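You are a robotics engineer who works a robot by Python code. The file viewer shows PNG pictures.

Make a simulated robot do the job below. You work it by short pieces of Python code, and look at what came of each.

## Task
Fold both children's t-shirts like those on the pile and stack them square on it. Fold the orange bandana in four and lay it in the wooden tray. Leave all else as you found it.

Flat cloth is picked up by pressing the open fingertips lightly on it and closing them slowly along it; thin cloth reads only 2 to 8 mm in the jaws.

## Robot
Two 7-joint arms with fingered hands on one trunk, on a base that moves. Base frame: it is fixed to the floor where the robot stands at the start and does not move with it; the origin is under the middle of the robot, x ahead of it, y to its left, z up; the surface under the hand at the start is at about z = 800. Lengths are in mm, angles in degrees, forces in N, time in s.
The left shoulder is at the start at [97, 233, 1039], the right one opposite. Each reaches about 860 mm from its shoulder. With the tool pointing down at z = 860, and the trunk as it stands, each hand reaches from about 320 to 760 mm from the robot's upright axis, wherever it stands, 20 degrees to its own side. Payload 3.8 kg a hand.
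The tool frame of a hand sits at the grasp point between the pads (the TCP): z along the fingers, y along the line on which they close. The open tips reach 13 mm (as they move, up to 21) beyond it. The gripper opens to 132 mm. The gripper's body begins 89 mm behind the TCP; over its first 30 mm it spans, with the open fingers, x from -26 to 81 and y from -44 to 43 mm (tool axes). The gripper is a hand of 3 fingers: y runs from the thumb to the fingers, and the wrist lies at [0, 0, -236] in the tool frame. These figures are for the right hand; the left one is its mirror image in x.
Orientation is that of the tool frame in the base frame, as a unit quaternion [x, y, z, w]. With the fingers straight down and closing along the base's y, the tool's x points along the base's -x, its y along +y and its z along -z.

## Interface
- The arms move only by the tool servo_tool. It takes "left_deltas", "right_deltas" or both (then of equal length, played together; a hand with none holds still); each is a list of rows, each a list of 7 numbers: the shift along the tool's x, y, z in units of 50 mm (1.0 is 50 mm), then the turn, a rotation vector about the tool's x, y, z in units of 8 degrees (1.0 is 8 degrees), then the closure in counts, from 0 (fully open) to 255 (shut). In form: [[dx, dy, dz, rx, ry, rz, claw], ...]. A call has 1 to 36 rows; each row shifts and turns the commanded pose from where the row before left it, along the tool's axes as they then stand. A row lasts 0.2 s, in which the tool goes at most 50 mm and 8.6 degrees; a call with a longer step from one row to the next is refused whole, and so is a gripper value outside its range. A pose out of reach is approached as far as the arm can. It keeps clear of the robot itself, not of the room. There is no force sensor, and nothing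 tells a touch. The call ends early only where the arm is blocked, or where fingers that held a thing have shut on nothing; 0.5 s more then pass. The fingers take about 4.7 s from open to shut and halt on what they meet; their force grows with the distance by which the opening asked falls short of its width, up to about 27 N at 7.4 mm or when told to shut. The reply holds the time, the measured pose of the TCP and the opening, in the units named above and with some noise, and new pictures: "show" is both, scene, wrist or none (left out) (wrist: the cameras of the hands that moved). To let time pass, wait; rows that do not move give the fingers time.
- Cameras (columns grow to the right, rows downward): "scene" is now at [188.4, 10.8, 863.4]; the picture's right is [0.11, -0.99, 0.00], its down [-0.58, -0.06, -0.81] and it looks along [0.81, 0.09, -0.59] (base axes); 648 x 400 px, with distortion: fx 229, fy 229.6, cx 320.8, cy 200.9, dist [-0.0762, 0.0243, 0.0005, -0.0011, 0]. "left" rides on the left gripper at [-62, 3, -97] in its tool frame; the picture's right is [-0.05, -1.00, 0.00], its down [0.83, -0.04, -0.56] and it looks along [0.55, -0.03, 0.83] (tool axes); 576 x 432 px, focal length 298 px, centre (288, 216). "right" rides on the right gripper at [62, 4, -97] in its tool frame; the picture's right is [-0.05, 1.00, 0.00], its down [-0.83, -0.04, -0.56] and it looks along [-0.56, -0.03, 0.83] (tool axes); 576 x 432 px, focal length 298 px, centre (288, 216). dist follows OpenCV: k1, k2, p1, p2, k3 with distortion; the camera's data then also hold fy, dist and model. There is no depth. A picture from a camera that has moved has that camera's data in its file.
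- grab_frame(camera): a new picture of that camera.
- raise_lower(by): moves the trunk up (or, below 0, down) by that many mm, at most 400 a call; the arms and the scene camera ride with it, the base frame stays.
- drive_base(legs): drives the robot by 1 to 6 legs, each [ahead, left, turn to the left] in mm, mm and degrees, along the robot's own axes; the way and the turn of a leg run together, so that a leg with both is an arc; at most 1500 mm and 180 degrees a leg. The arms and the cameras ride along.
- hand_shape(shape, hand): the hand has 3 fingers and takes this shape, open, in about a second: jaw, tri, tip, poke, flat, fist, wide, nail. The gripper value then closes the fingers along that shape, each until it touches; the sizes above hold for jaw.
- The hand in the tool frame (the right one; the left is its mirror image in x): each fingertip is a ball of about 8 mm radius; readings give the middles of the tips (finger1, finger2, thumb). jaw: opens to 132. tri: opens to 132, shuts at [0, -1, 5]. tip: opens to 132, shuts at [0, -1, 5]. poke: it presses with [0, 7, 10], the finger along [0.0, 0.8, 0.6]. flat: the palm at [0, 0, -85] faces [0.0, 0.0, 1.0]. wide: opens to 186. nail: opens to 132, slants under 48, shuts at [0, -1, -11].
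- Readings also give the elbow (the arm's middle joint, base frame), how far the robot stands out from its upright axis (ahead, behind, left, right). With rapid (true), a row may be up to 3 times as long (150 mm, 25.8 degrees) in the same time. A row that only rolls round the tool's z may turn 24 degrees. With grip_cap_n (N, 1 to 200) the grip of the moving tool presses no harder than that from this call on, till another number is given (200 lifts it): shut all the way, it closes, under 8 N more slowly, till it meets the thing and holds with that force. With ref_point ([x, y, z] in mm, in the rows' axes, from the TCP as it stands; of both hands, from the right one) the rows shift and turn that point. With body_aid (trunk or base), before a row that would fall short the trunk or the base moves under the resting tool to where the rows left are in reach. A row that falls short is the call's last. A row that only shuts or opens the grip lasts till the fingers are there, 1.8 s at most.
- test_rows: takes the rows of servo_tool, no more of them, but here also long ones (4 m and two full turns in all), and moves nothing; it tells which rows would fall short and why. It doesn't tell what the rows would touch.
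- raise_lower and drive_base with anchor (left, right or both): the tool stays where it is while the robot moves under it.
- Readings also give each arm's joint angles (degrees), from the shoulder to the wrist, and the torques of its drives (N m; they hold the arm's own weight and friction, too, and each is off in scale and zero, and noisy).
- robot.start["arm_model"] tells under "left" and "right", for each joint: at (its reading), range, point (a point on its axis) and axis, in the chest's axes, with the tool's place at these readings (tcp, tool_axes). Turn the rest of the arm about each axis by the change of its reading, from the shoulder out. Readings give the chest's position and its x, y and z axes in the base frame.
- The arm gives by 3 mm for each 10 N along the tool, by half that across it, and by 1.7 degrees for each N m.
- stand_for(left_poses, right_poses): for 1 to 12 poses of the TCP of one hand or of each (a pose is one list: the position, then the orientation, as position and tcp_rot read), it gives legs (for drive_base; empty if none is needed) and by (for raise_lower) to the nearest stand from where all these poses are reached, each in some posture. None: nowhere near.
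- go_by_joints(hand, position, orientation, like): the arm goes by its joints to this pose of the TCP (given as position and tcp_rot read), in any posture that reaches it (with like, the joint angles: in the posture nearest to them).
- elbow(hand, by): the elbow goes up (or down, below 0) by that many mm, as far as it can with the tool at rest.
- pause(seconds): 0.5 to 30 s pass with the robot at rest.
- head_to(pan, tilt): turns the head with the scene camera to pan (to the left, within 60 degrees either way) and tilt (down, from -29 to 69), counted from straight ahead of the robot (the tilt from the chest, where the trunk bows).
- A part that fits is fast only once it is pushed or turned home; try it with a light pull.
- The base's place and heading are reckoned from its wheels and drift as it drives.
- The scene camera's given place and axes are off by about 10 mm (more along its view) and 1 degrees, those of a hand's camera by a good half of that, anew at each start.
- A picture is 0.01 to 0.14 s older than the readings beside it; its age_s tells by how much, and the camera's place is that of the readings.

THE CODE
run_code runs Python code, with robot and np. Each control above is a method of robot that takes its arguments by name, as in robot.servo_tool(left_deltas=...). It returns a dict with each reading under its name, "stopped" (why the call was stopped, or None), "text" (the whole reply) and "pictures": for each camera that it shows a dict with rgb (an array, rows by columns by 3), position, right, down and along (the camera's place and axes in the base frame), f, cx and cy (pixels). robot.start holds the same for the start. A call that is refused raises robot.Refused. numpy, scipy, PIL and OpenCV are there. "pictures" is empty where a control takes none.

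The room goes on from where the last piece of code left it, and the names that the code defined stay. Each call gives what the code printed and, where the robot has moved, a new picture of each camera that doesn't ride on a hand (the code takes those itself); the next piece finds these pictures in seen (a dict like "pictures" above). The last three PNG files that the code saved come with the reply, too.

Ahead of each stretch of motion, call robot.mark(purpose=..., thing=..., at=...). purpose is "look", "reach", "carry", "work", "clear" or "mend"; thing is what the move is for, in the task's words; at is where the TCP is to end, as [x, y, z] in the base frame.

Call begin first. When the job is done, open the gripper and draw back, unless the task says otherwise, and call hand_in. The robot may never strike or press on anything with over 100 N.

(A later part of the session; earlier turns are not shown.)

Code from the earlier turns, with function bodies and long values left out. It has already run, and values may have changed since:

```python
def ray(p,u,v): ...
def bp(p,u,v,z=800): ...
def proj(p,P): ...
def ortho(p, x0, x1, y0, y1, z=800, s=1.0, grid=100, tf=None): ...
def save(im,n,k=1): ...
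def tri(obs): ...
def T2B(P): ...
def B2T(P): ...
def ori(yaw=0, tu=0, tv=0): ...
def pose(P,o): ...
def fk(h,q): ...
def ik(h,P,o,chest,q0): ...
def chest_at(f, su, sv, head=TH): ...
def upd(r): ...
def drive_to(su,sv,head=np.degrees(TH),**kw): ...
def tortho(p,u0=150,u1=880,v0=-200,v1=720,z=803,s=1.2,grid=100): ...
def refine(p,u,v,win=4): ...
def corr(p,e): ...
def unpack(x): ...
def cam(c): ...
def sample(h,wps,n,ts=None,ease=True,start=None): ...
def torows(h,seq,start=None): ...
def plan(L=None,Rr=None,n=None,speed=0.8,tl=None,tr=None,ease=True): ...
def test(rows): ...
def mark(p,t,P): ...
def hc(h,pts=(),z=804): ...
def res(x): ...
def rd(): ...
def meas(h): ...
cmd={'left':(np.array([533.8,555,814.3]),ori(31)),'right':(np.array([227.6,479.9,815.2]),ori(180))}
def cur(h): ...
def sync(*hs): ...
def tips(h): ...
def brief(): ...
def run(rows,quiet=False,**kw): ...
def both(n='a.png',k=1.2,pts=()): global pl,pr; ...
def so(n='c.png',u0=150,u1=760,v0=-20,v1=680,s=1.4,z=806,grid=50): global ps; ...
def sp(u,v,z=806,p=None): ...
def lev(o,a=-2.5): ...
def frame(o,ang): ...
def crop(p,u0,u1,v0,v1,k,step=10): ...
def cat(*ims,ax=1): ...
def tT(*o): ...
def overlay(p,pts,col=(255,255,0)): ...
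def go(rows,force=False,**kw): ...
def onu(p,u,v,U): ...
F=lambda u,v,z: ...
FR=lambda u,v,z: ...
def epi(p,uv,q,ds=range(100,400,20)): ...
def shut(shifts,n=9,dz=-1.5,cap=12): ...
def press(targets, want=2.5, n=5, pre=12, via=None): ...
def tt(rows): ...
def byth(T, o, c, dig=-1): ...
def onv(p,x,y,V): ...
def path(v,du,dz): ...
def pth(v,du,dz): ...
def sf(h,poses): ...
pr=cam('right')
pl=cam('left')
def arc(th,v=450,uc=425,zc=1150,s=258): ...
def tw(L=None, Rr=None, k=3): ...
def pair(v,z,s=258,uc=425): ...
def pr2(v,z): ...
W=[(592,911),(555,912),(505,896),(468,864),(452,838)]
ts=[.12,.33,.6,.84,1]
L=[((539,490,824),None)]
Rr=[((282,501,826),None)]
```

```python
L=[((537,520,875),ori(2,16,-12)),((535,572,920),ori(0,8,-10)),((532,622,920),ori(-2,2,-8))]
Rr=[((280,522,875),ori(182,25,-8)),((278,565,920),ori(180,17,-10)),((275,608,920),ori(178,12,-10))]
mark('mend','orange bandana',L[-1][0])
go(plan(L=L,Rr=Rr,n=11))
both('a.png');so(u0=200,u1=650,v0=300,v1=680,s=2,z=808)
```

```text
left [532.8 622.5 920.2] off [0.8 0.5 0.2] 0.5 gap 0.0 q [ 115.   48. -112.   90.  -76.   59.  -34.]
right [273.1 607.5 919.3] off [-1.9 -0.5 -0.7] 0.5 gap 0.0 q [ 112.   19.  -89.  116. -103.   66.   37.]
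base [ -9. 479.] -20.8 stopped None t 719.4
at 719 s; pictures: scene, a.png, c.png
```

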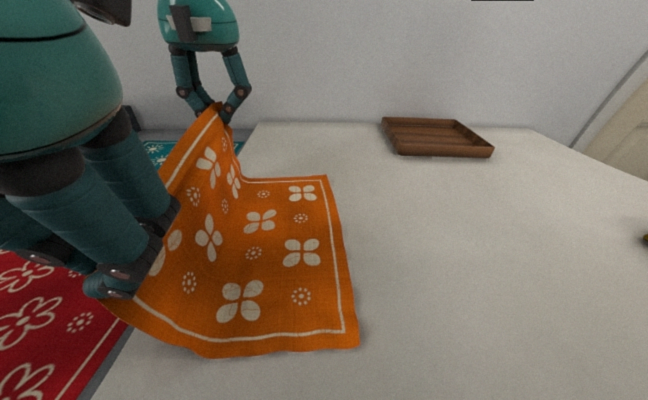

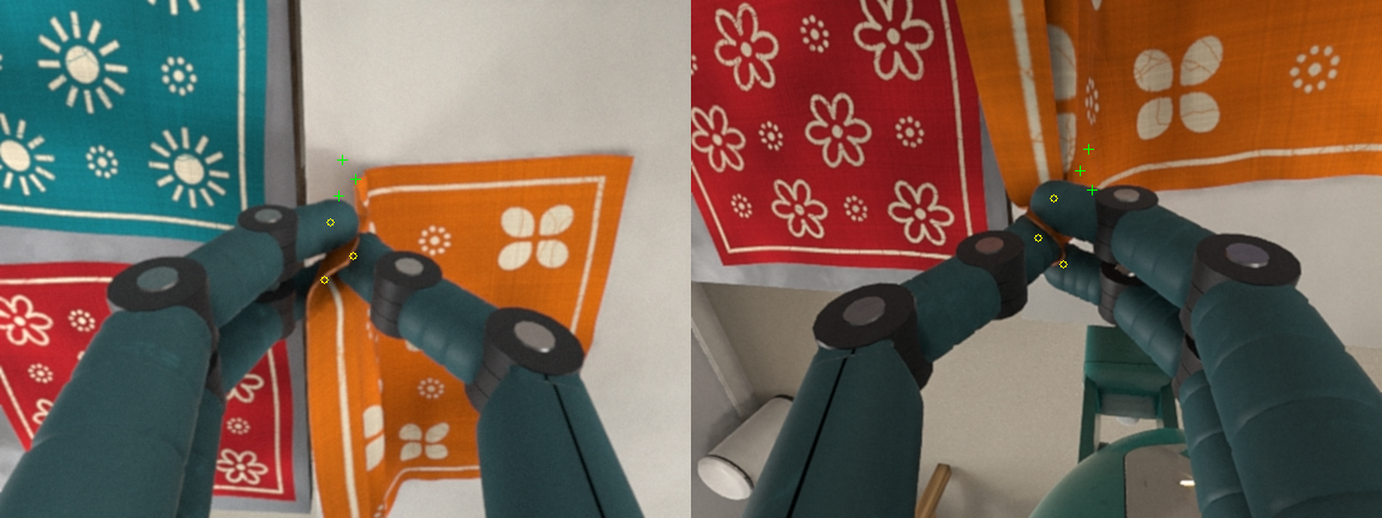

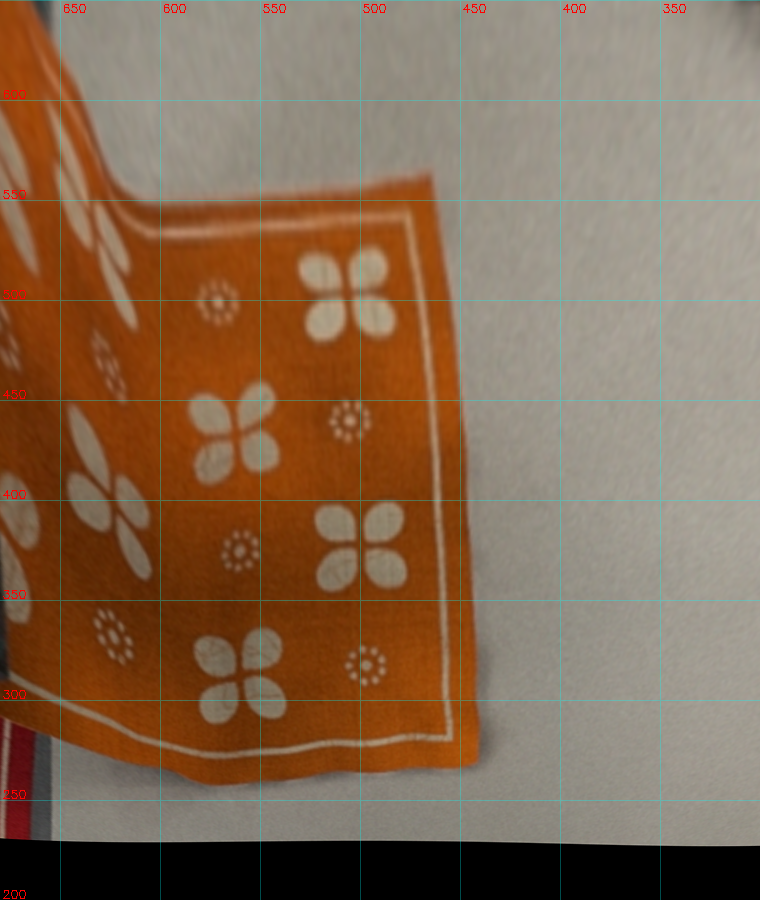

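```python
def pr2(v,z): return np.array([539-(v-485)*0.06,v,z]),np.array([282-(v-485)*0.06,v-21,z+1])
W=[(592,900),(540,858),(496,828)]
L=[(pr2(*w)[0],o) for w,o in zip(W,[ori(-3,8,-9),ori(-4,20,-12),ori(-4,28,-14)])]
Rr=[(pr2(*w)[1],o) for w,o in zip(W,[ori(177,17,-9),ori(176,26,-6),ori(176,32,-4)])]
mark('work','orange bandana',L[-1][0])
ts=[.27,.66,1]
go(plan(L=L,Rr=Rr,n=12,tl=ts,tr=ts))
both('a.png');so(u0=200,u1=650,v0=300,v1=680,s=2,z=808)
```

```text
left [539.5 495.9 827.6] off [ 1.2 -0.1 -0.4] 0.2 gap 0.0 q [ 108.    4. -118.   53.  -82.   76.  -24.]
right [280.6 473.8 827.7] off [-0.7 -1.2 -1.3] 0.4 gap 0.0 q [  88.   52. -102.  133. -135.   39.   32.]
base [ -9. 479.] -20.8 stopped None t 722.3
at 722 s; pictures: scene, a.png, c.png
```

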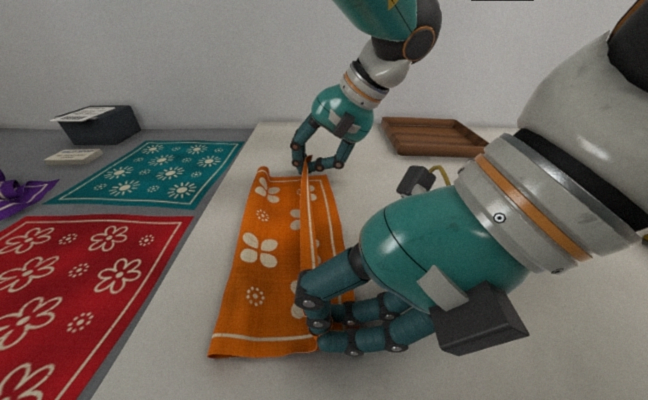

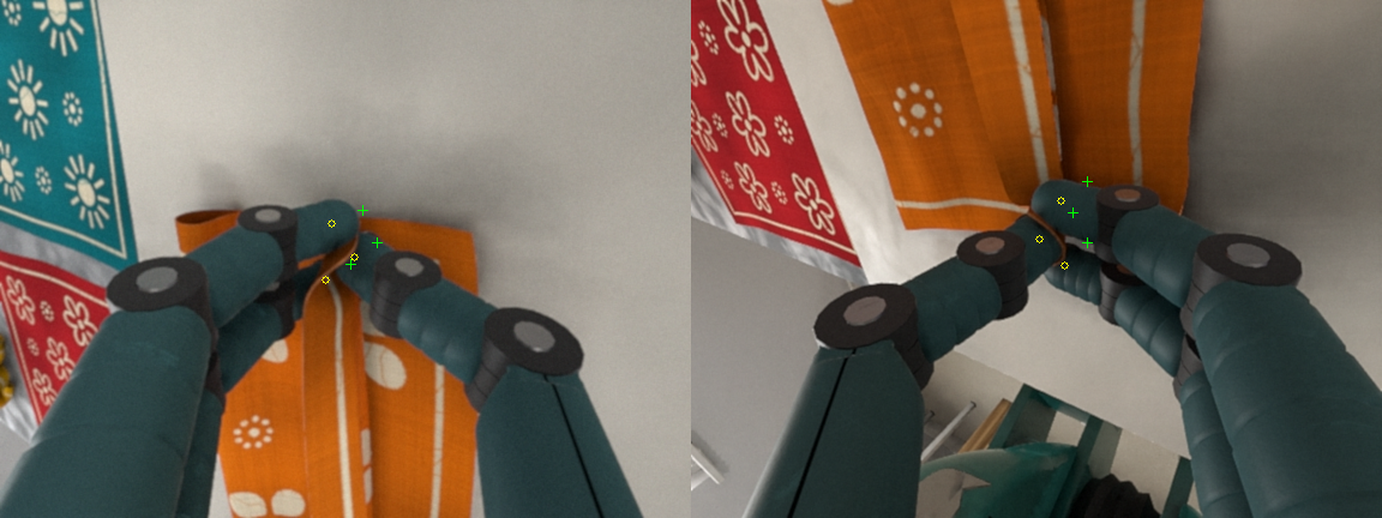

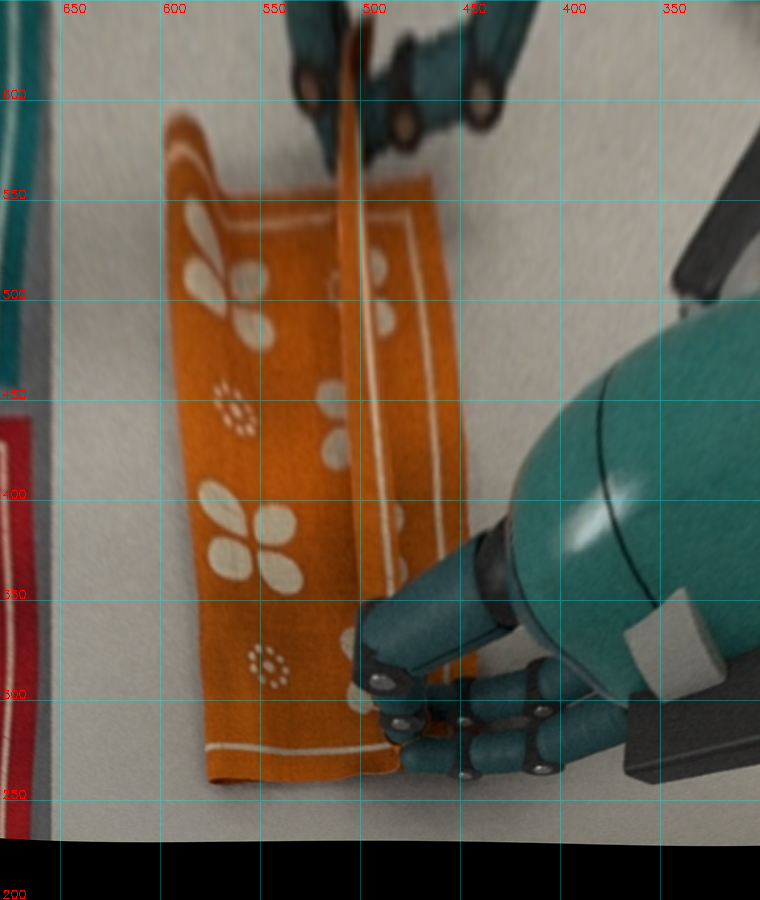

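```python
mark('work','orange bandana',(539,479,826))
go(plan(L=[((539,479,826),None)],Rr=[((282,458,827),None)],n=3),quiet=True)
mark('clear','orange bandana',(545,440,900))
L=[((539,477,831),None,222),((540,462,838),None,212),((542,440,900),ori(10,12,-16),210)]
Rr=[((282,456,832),None,222),((283,441,839),None,212),((290,400,910),ori(165,22,-6),210)]
ts=[.3,.55,1]
go(plan(L=L,Rr=Rr,n=12,tl=ts,tr=ts,ease=False))
both('a.png');so(u0=200,u1=650,v0=300,v1=680,s=2,z=808)
```

```text
left [543.  440.6 899.7] off [ 1.   0.6 -0.3] 0.1 gap 22.8 q [ 117.   13. -112.   65.  -78.   67.   -7.]
right [288.4 399.7 909.3] off [-1.6 -0.3 -0.7] 0.3 gap 23.1 q [ 105.   66. -104.  144. -113.   45.   32.]
base [ -9. 479.] -20.8 stopped None t 726.3
at 726 s; pictures: scene, a.png, c.png
```

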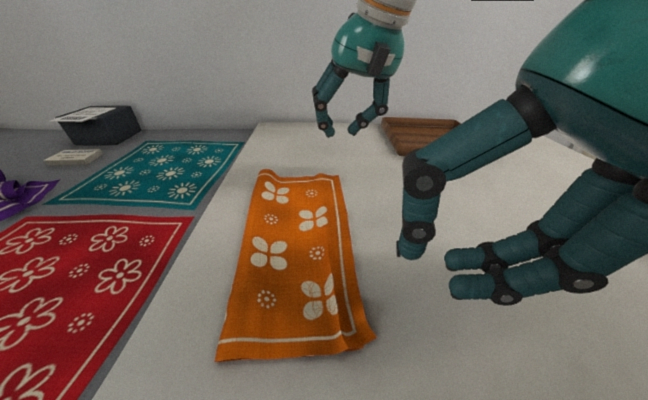

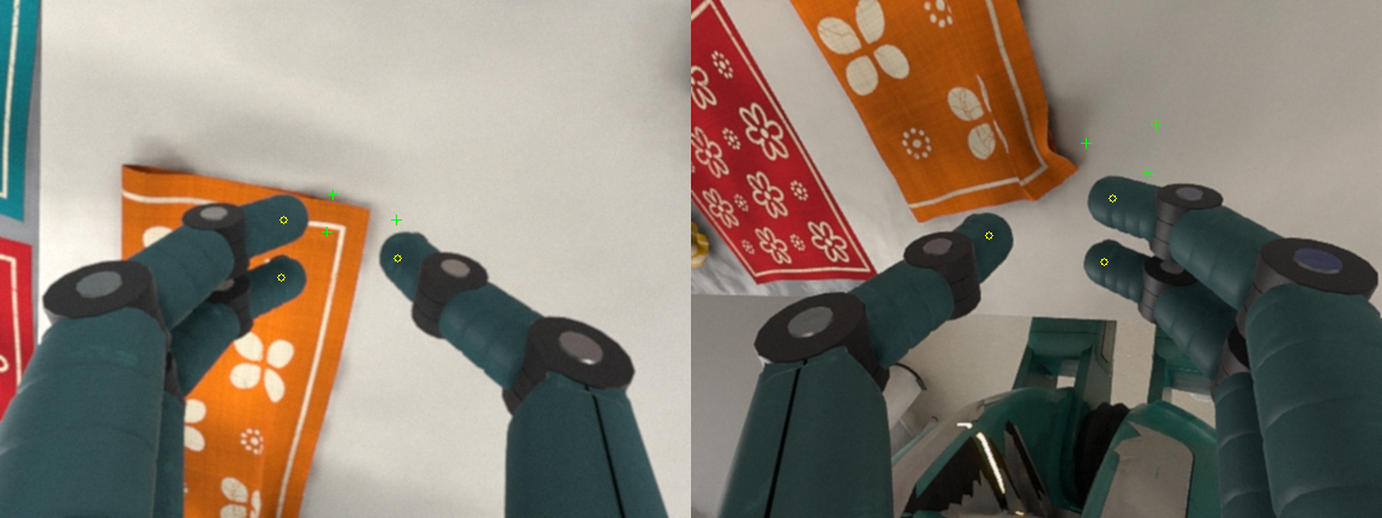

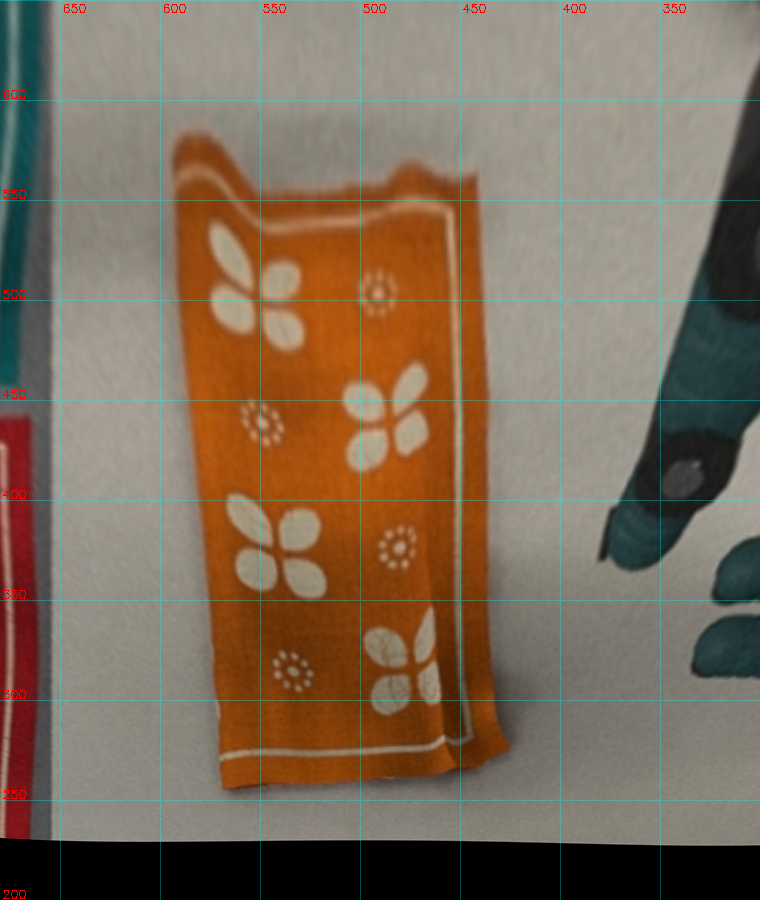

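```python
ol=lev(ori(87,0,0),-2.3);orr=lev(ori(87,0,0),-2.3)
mark('reach','orange bandana',(402,572,820))
L=[((470,540,905),ori(55,4,-8),205),((402,574,868),ol,205)]
Rr=[((350,425,900),ori(120,10,-3),205),((407,468,868),orr,205)]
go(plan(L=L,Rr=Rr,tl=[.55,1],tr=[.55,1],speed=1.0))
both('a.png')
save(cat(tortho(pl,230,600,400,640,z=808,s=2,grid=50),tortho(pr,230,600,400,640,z=808,s=2,grid=50)),'b.png')
```

```text
left [403.7 574.8 868.4] off [1.7 0.8 0.4] 0.2 gap 24.3 q [ 118.   44. -120.  107.  -73.   49.   70.]
right [405.  467.9 867.5] off [-2.  -0.1 -0.5] 0.1 gap 24.9 q [105.  34. -98.  98. -82.  66.  85.]
base [ -9. 479.] -20.8 stopped None t 729.6
at 730 s; pictures: scene, a.png, b.png
```

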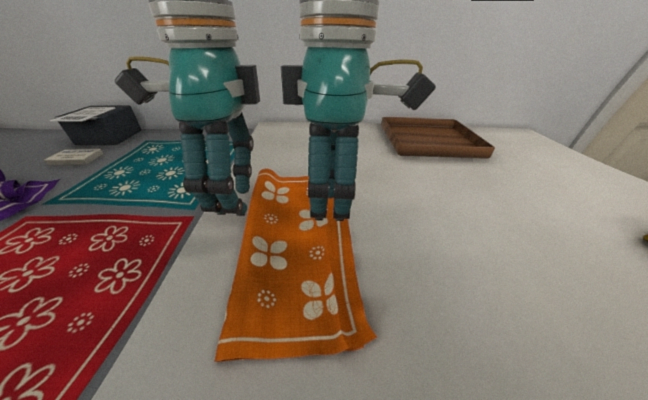

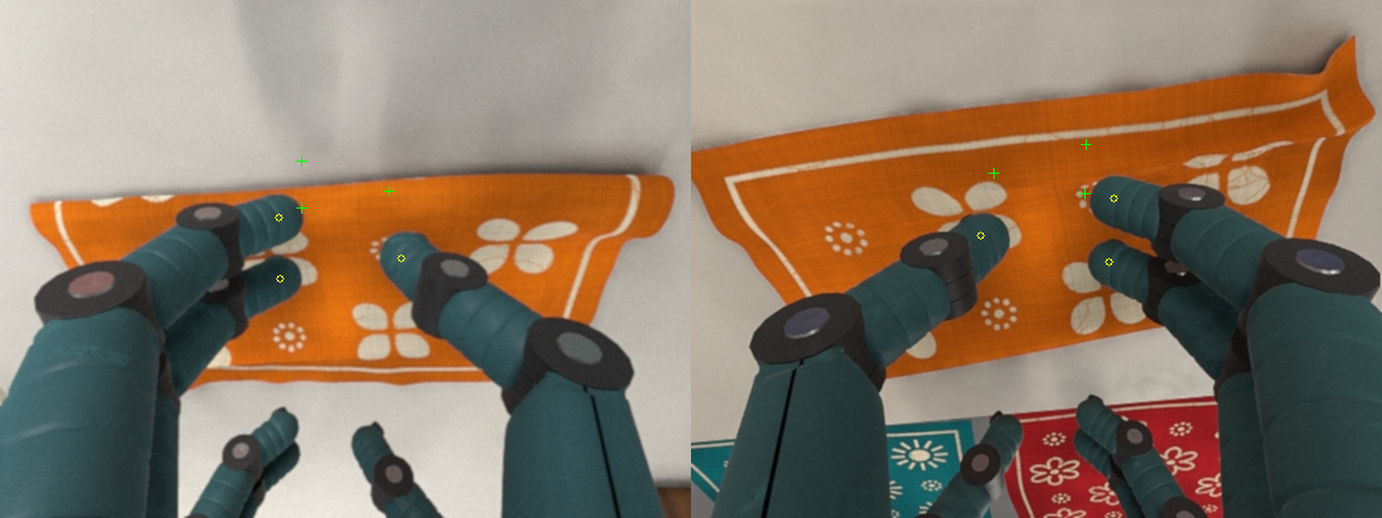

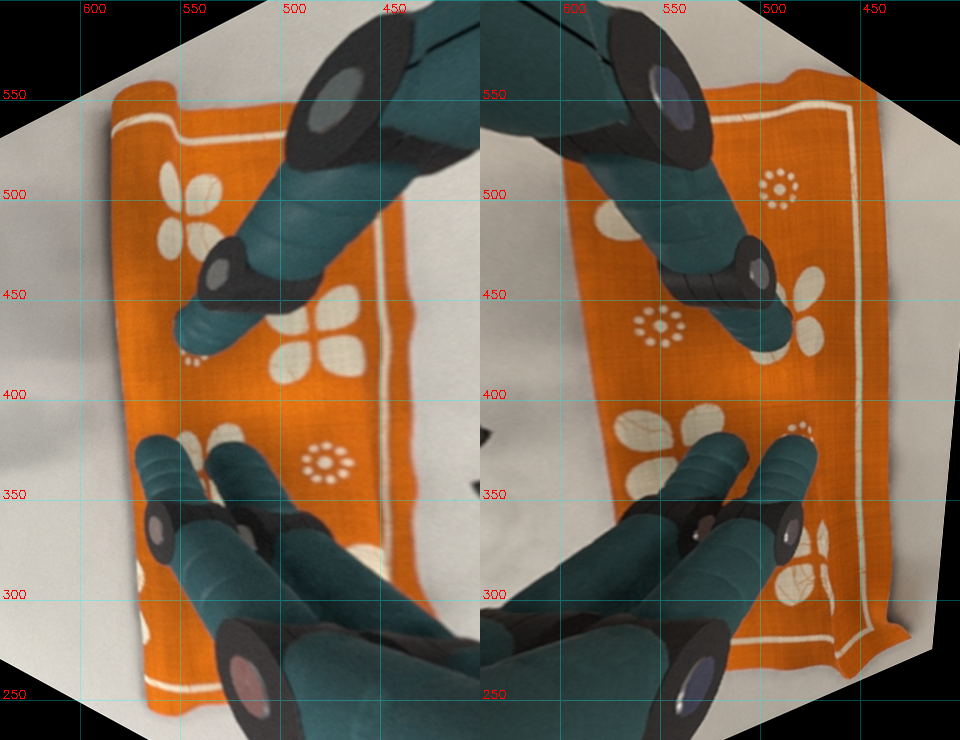

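```python
sel=None
for tl_,vl,vr in [(3,562,466),(4,562,466),(3,564,464),(4,564,464),(3,566,462)]:
    ol=lev(ori(94,-tl_,0),-2.3);orr=lev(ori(94,tl_,0),-2.3)
    r=tw([((398,vl,830),ol,205),((398,vl,814),ol,205),((398,vl,816),ol,255)],[((411,vr,829),orr,205),((411,vr,813),orr,205),((411,vr,815),orr,255)])
    print(tl_,vl,vr,r)
    if r=='OK': sel=(vl,vr);break
if sel:
    mark('reach','orange bandana',(398,sel[0],818))
    press({'left':((398,sel[0],818),ol,205),'right':((411,sel[1],816.5),orr,205)},want=2.8)
    both('b.png')
    shut({'left':(0,0),'right':(0,0)},n=9,dz=-1.0,cap=13)
    both('a.png');brief()
```

```text
3 562 466 OK
press {'left': (2.5, 817.7), 'right': (2.1, 815.8)}
gaps {'left': 6.6, 'right': 3.9}
left [397.8 562.2 815.7] off [-0.2  0.2  1.5] 0.3 gap 6.6 q [ 113.   39. -122.  105.  -77.   42.   80.]
right [411.5 465.8 813.7] off [ 0.5 -0.2  1. ] 0.4 gap 3.9 q [ 100.   33. -101.   94.  -86.   60.   75.]
base [ -9. 479.] -20.8 stopped None t 734.1
at 734 s; pictures: scene, b.png, a.png
```

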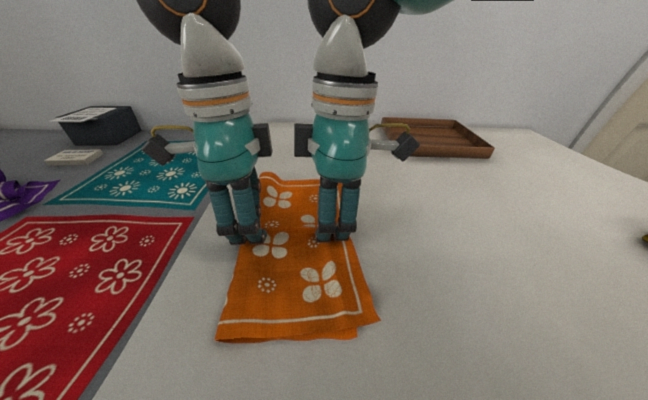

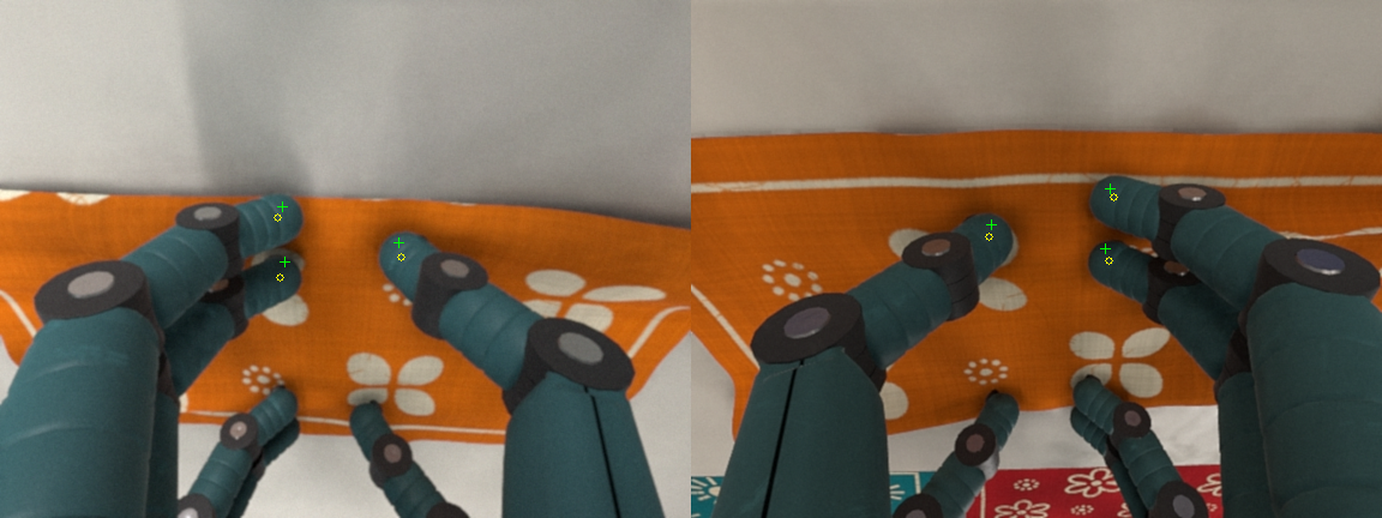

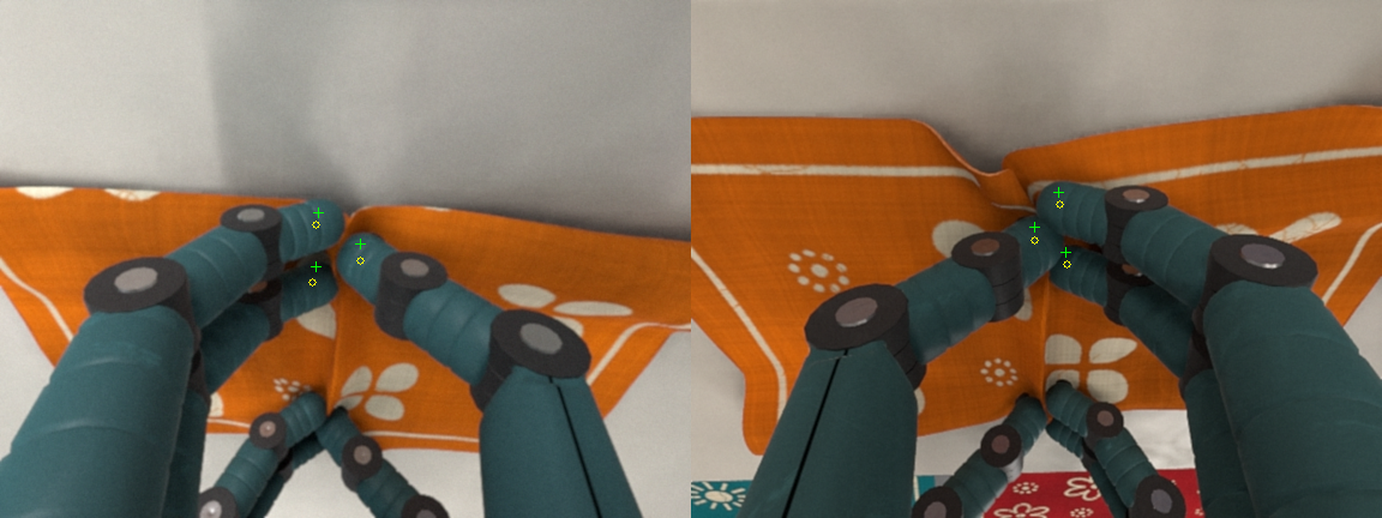

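```python
mark('work','orange bandana',(400,562,900))
go(plan(L=[((399,562,885),None)],Rr=[((410,465,883),None)],n=7))
both('a.png');ps=cam('scene');save(crop(ps,180,420,120,360,4),'b.png')
```

```text
left [398.7 562.  885.6] off [-0.3  0.   0.6] 0.4 gap 3.9 q [ 119.   45. -118.  109.  -71.   48.   76.]
right [410.1 465.4 883.5] off [0.1 0.4 0.5] 0.4 gap 0.0 q [106.  37. -97.  99. -80.  65.  75.]
base [ -9. 479.] -20.8 stopped None t 736.0
at 736 s; pictures: scene, a.png, b.png
```

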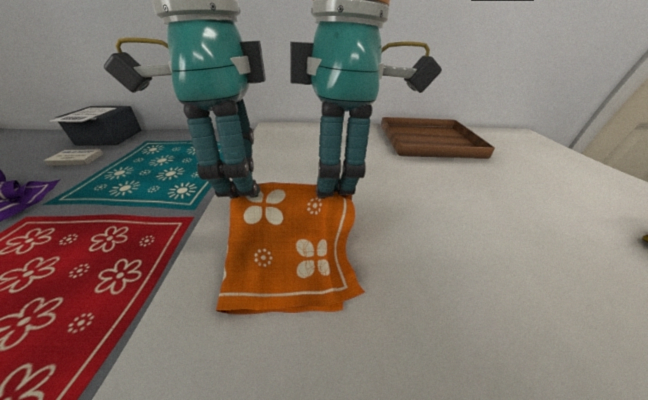

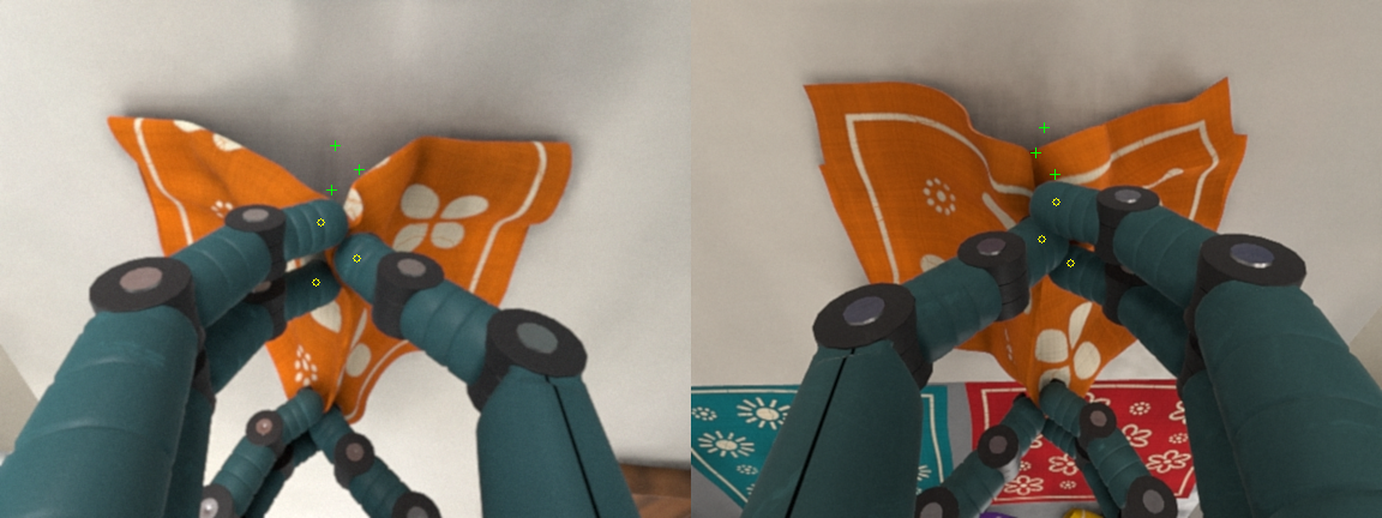

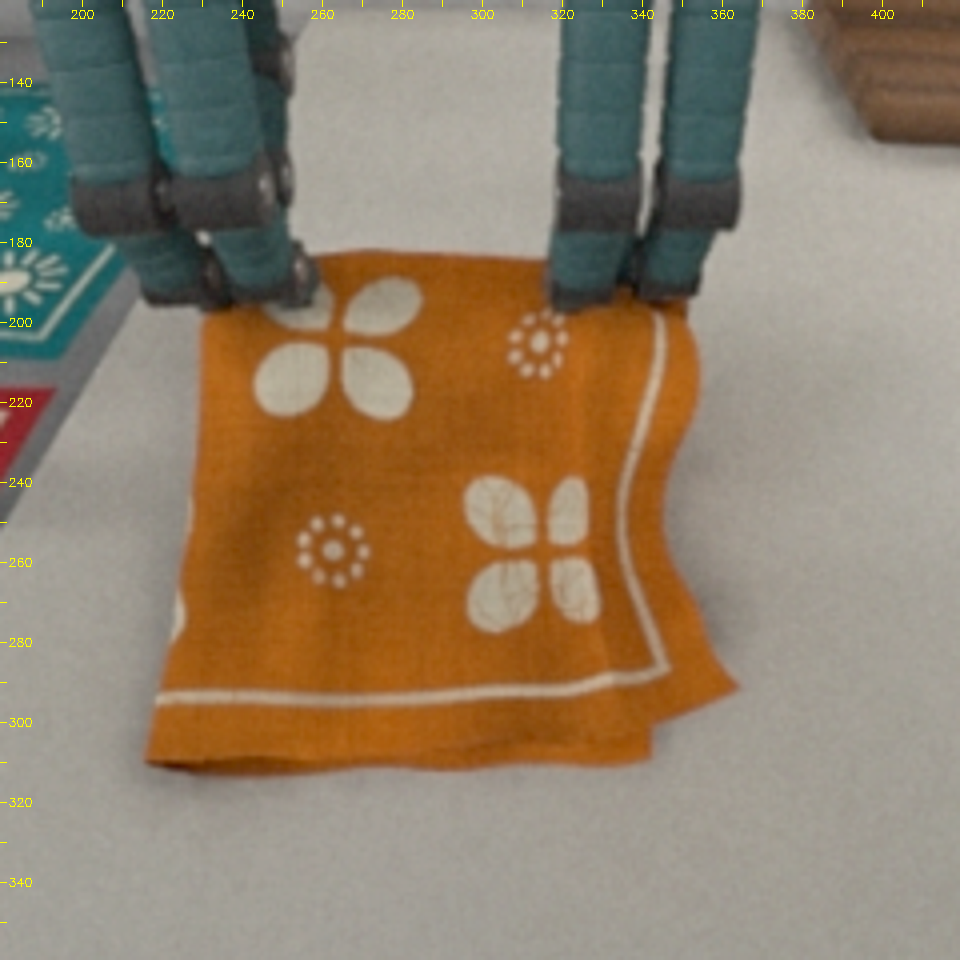

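```python
ol=ori(90,-3,-8);orr=ori(90,3,-8)
mark('work','orange bandana',(410,562,995))
go(plan(L=[((402,562,950),None),((410,562,1000),ol)],Rr=[((408,464,949),None),((411,463,999),orr)],n=9))
both('a.png');ps=cam('scene');save(crop(ps,180,420,40,280,4),'b.png')
```

```text
left [ 410.2  561.1 1000.8] off [ 0.2 -0.9  0.8] 0.1 gap 3.6 q [ 134.   53. -115.  116.  -71.   54.   77.]
right [410.7 463.7 999.6] off [-0.3  0.7  0.6] 0.2 gap 0.0 q [119.  44. -93. 109. -80.  70.  87.]
base [ -9. 479.] -20.8 stopped None t 738.4
at 739 s; pictures: scene, a.png, b.png
```

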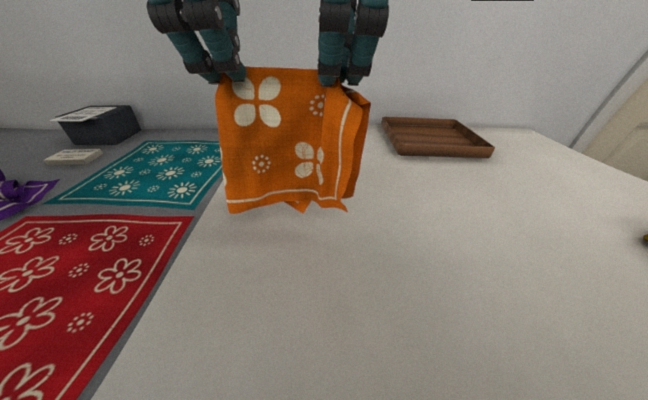

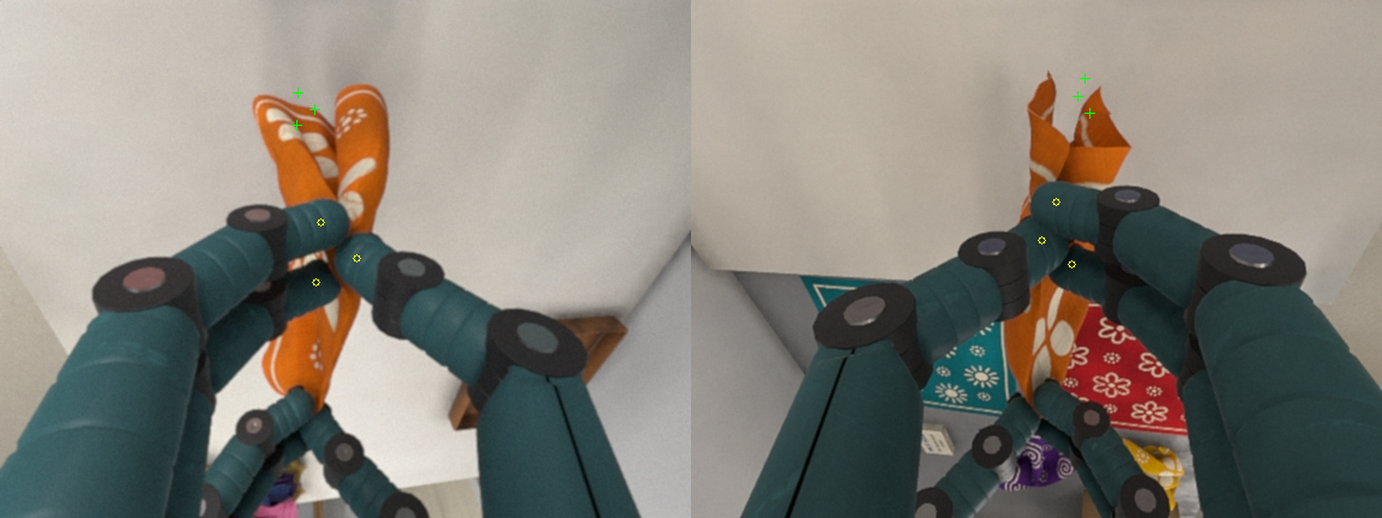

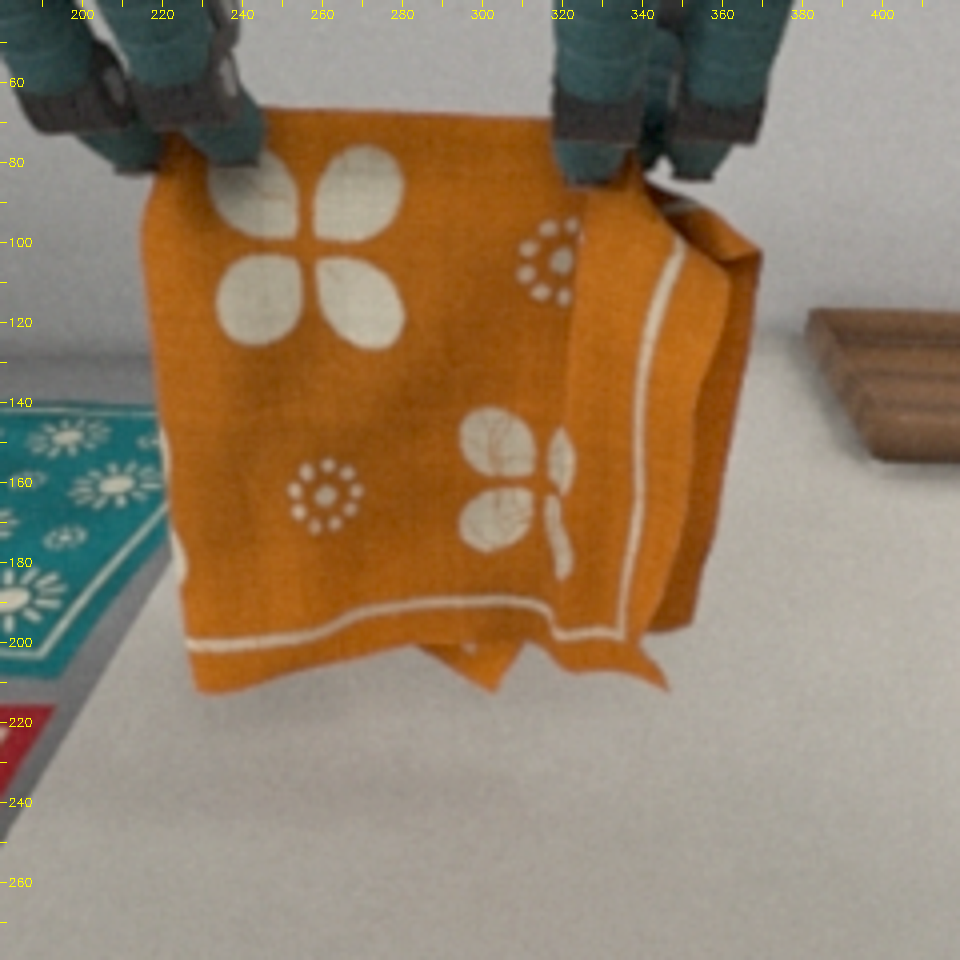

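```python
def rp(PL,a,r=96): return np.array(PL)+[0,-r*np.cos(np.radians(a)),-r*np.sin(np.radians(a))]
PLs=[(410,560,1025),(410,556,1050)]
L=[(PLs[0],ori(90,17,-6)),(PLs[1],ori(90,38,-4))]
Rr=[(rp(PLs[0],33),ori(90,33,-4)),(rp(PLs[1],66,95),ori(90,66,0))]
mark('mend','orange bandana',Rr[-1][0])
rows=plan(L=L,Rr=Rr,tl=[.5,1],tr=[.5,1],speed=0.9)
go(rows)
both('a.png');ps=cam('scene');save(crop(ps,160,400,0,240,4),'b.png')
```

```text
left [ 409.8  555.1 1050.6] off [-0.2 -0.9  0.6] 0.3 gap 3.3 q [ 141.   23. -118.   91.  -58.   91.   74.]
right [410.1 517.3 964.5] off [ 0.1 -0.   1.3] 0.3 gap 0.0 q [ 69.  56. -66. 110. -58.  28.  36.]
base [ -9. 479.] -20.8 stopped None t 741.9
at 742 s; pictures: scene, a.png, b.png
```

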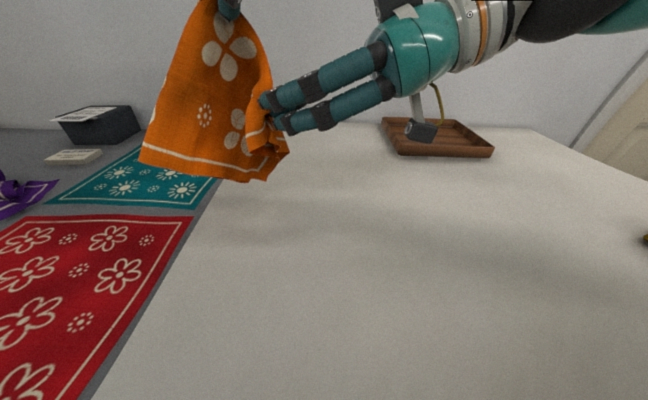

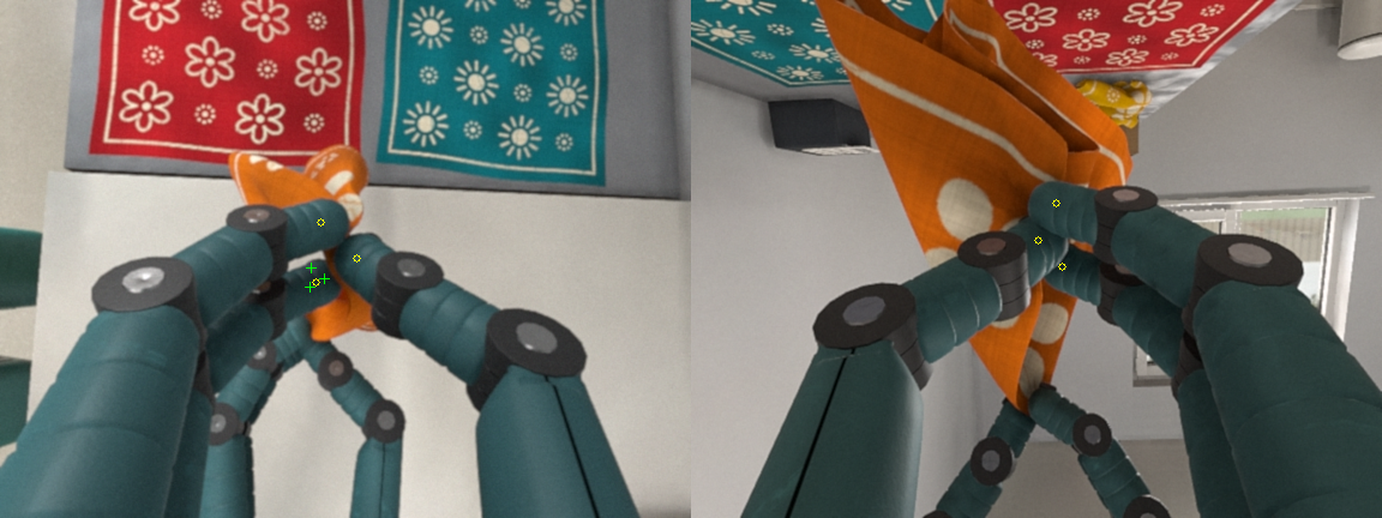

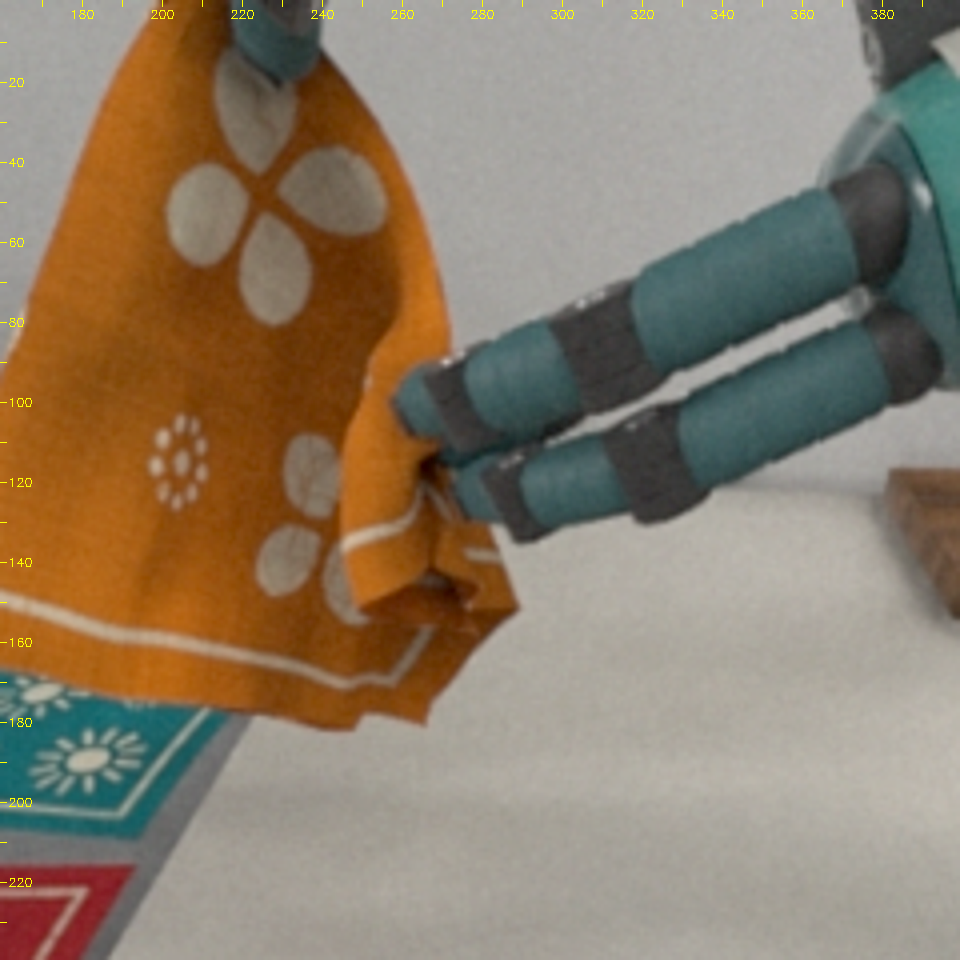

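```python
save(crop(pr,100,400,0,300,4),'a.png')
```

```text
at 742 s; pictures: a.png
```

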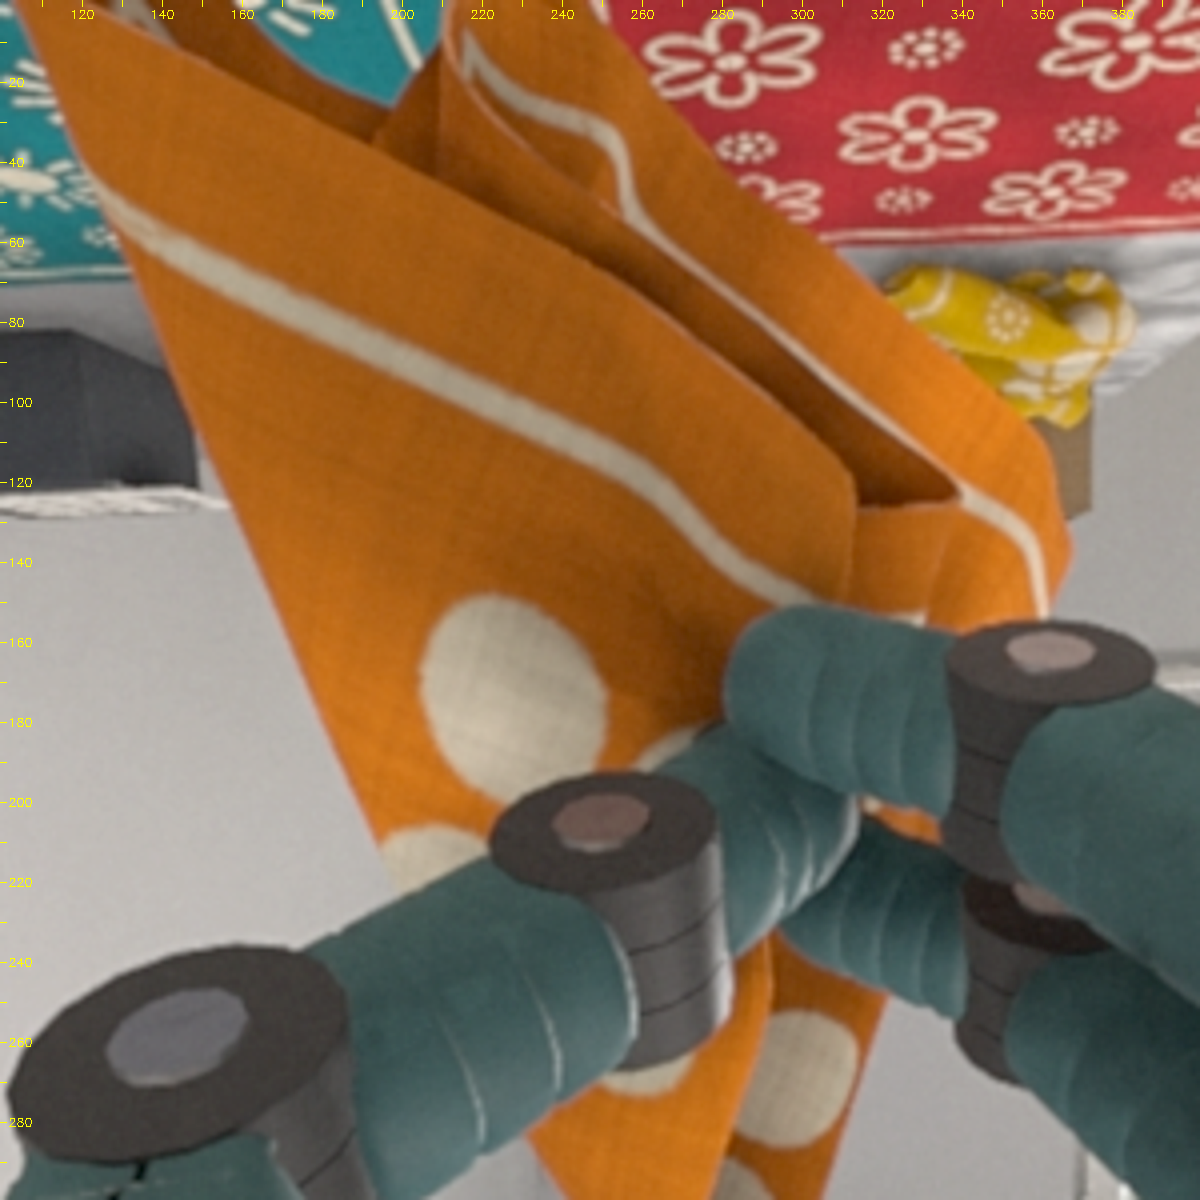

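```python
P=cmd['right'][0]
mark('mend','orange bandana',(410,462,955))
go(plan(Rr=[(P+[0,-6,2],None,215),((410,462,955),ori(90,70,0),175)],n=9,tr=[.45,1]))
upd(robot.head_to(pan=8,tilt=24))
both('a.png');ps=cam('scene');save(cat(crop(ps,190,400,20,280,3),crop(pr,150,400,0,330,3)),'b.png')
```

```text
left [ 409.8  555.  1050.2] off [-0.2 -1.   0.2] 0.2 gap 3.3 q [ 141.   23. -118.   91.  -58.   91.   74.]
right [410.3 461.6 955.9] off [ 0.3 -0.4  0.9] 0.3 gap 40.5 q [ 56.  60. -56. 109. -49.  35.  22.]
base [ -9. 479.] -20.8 stopped None t 745.2
at 746 s; pictures: scene, a.png, b.png
```

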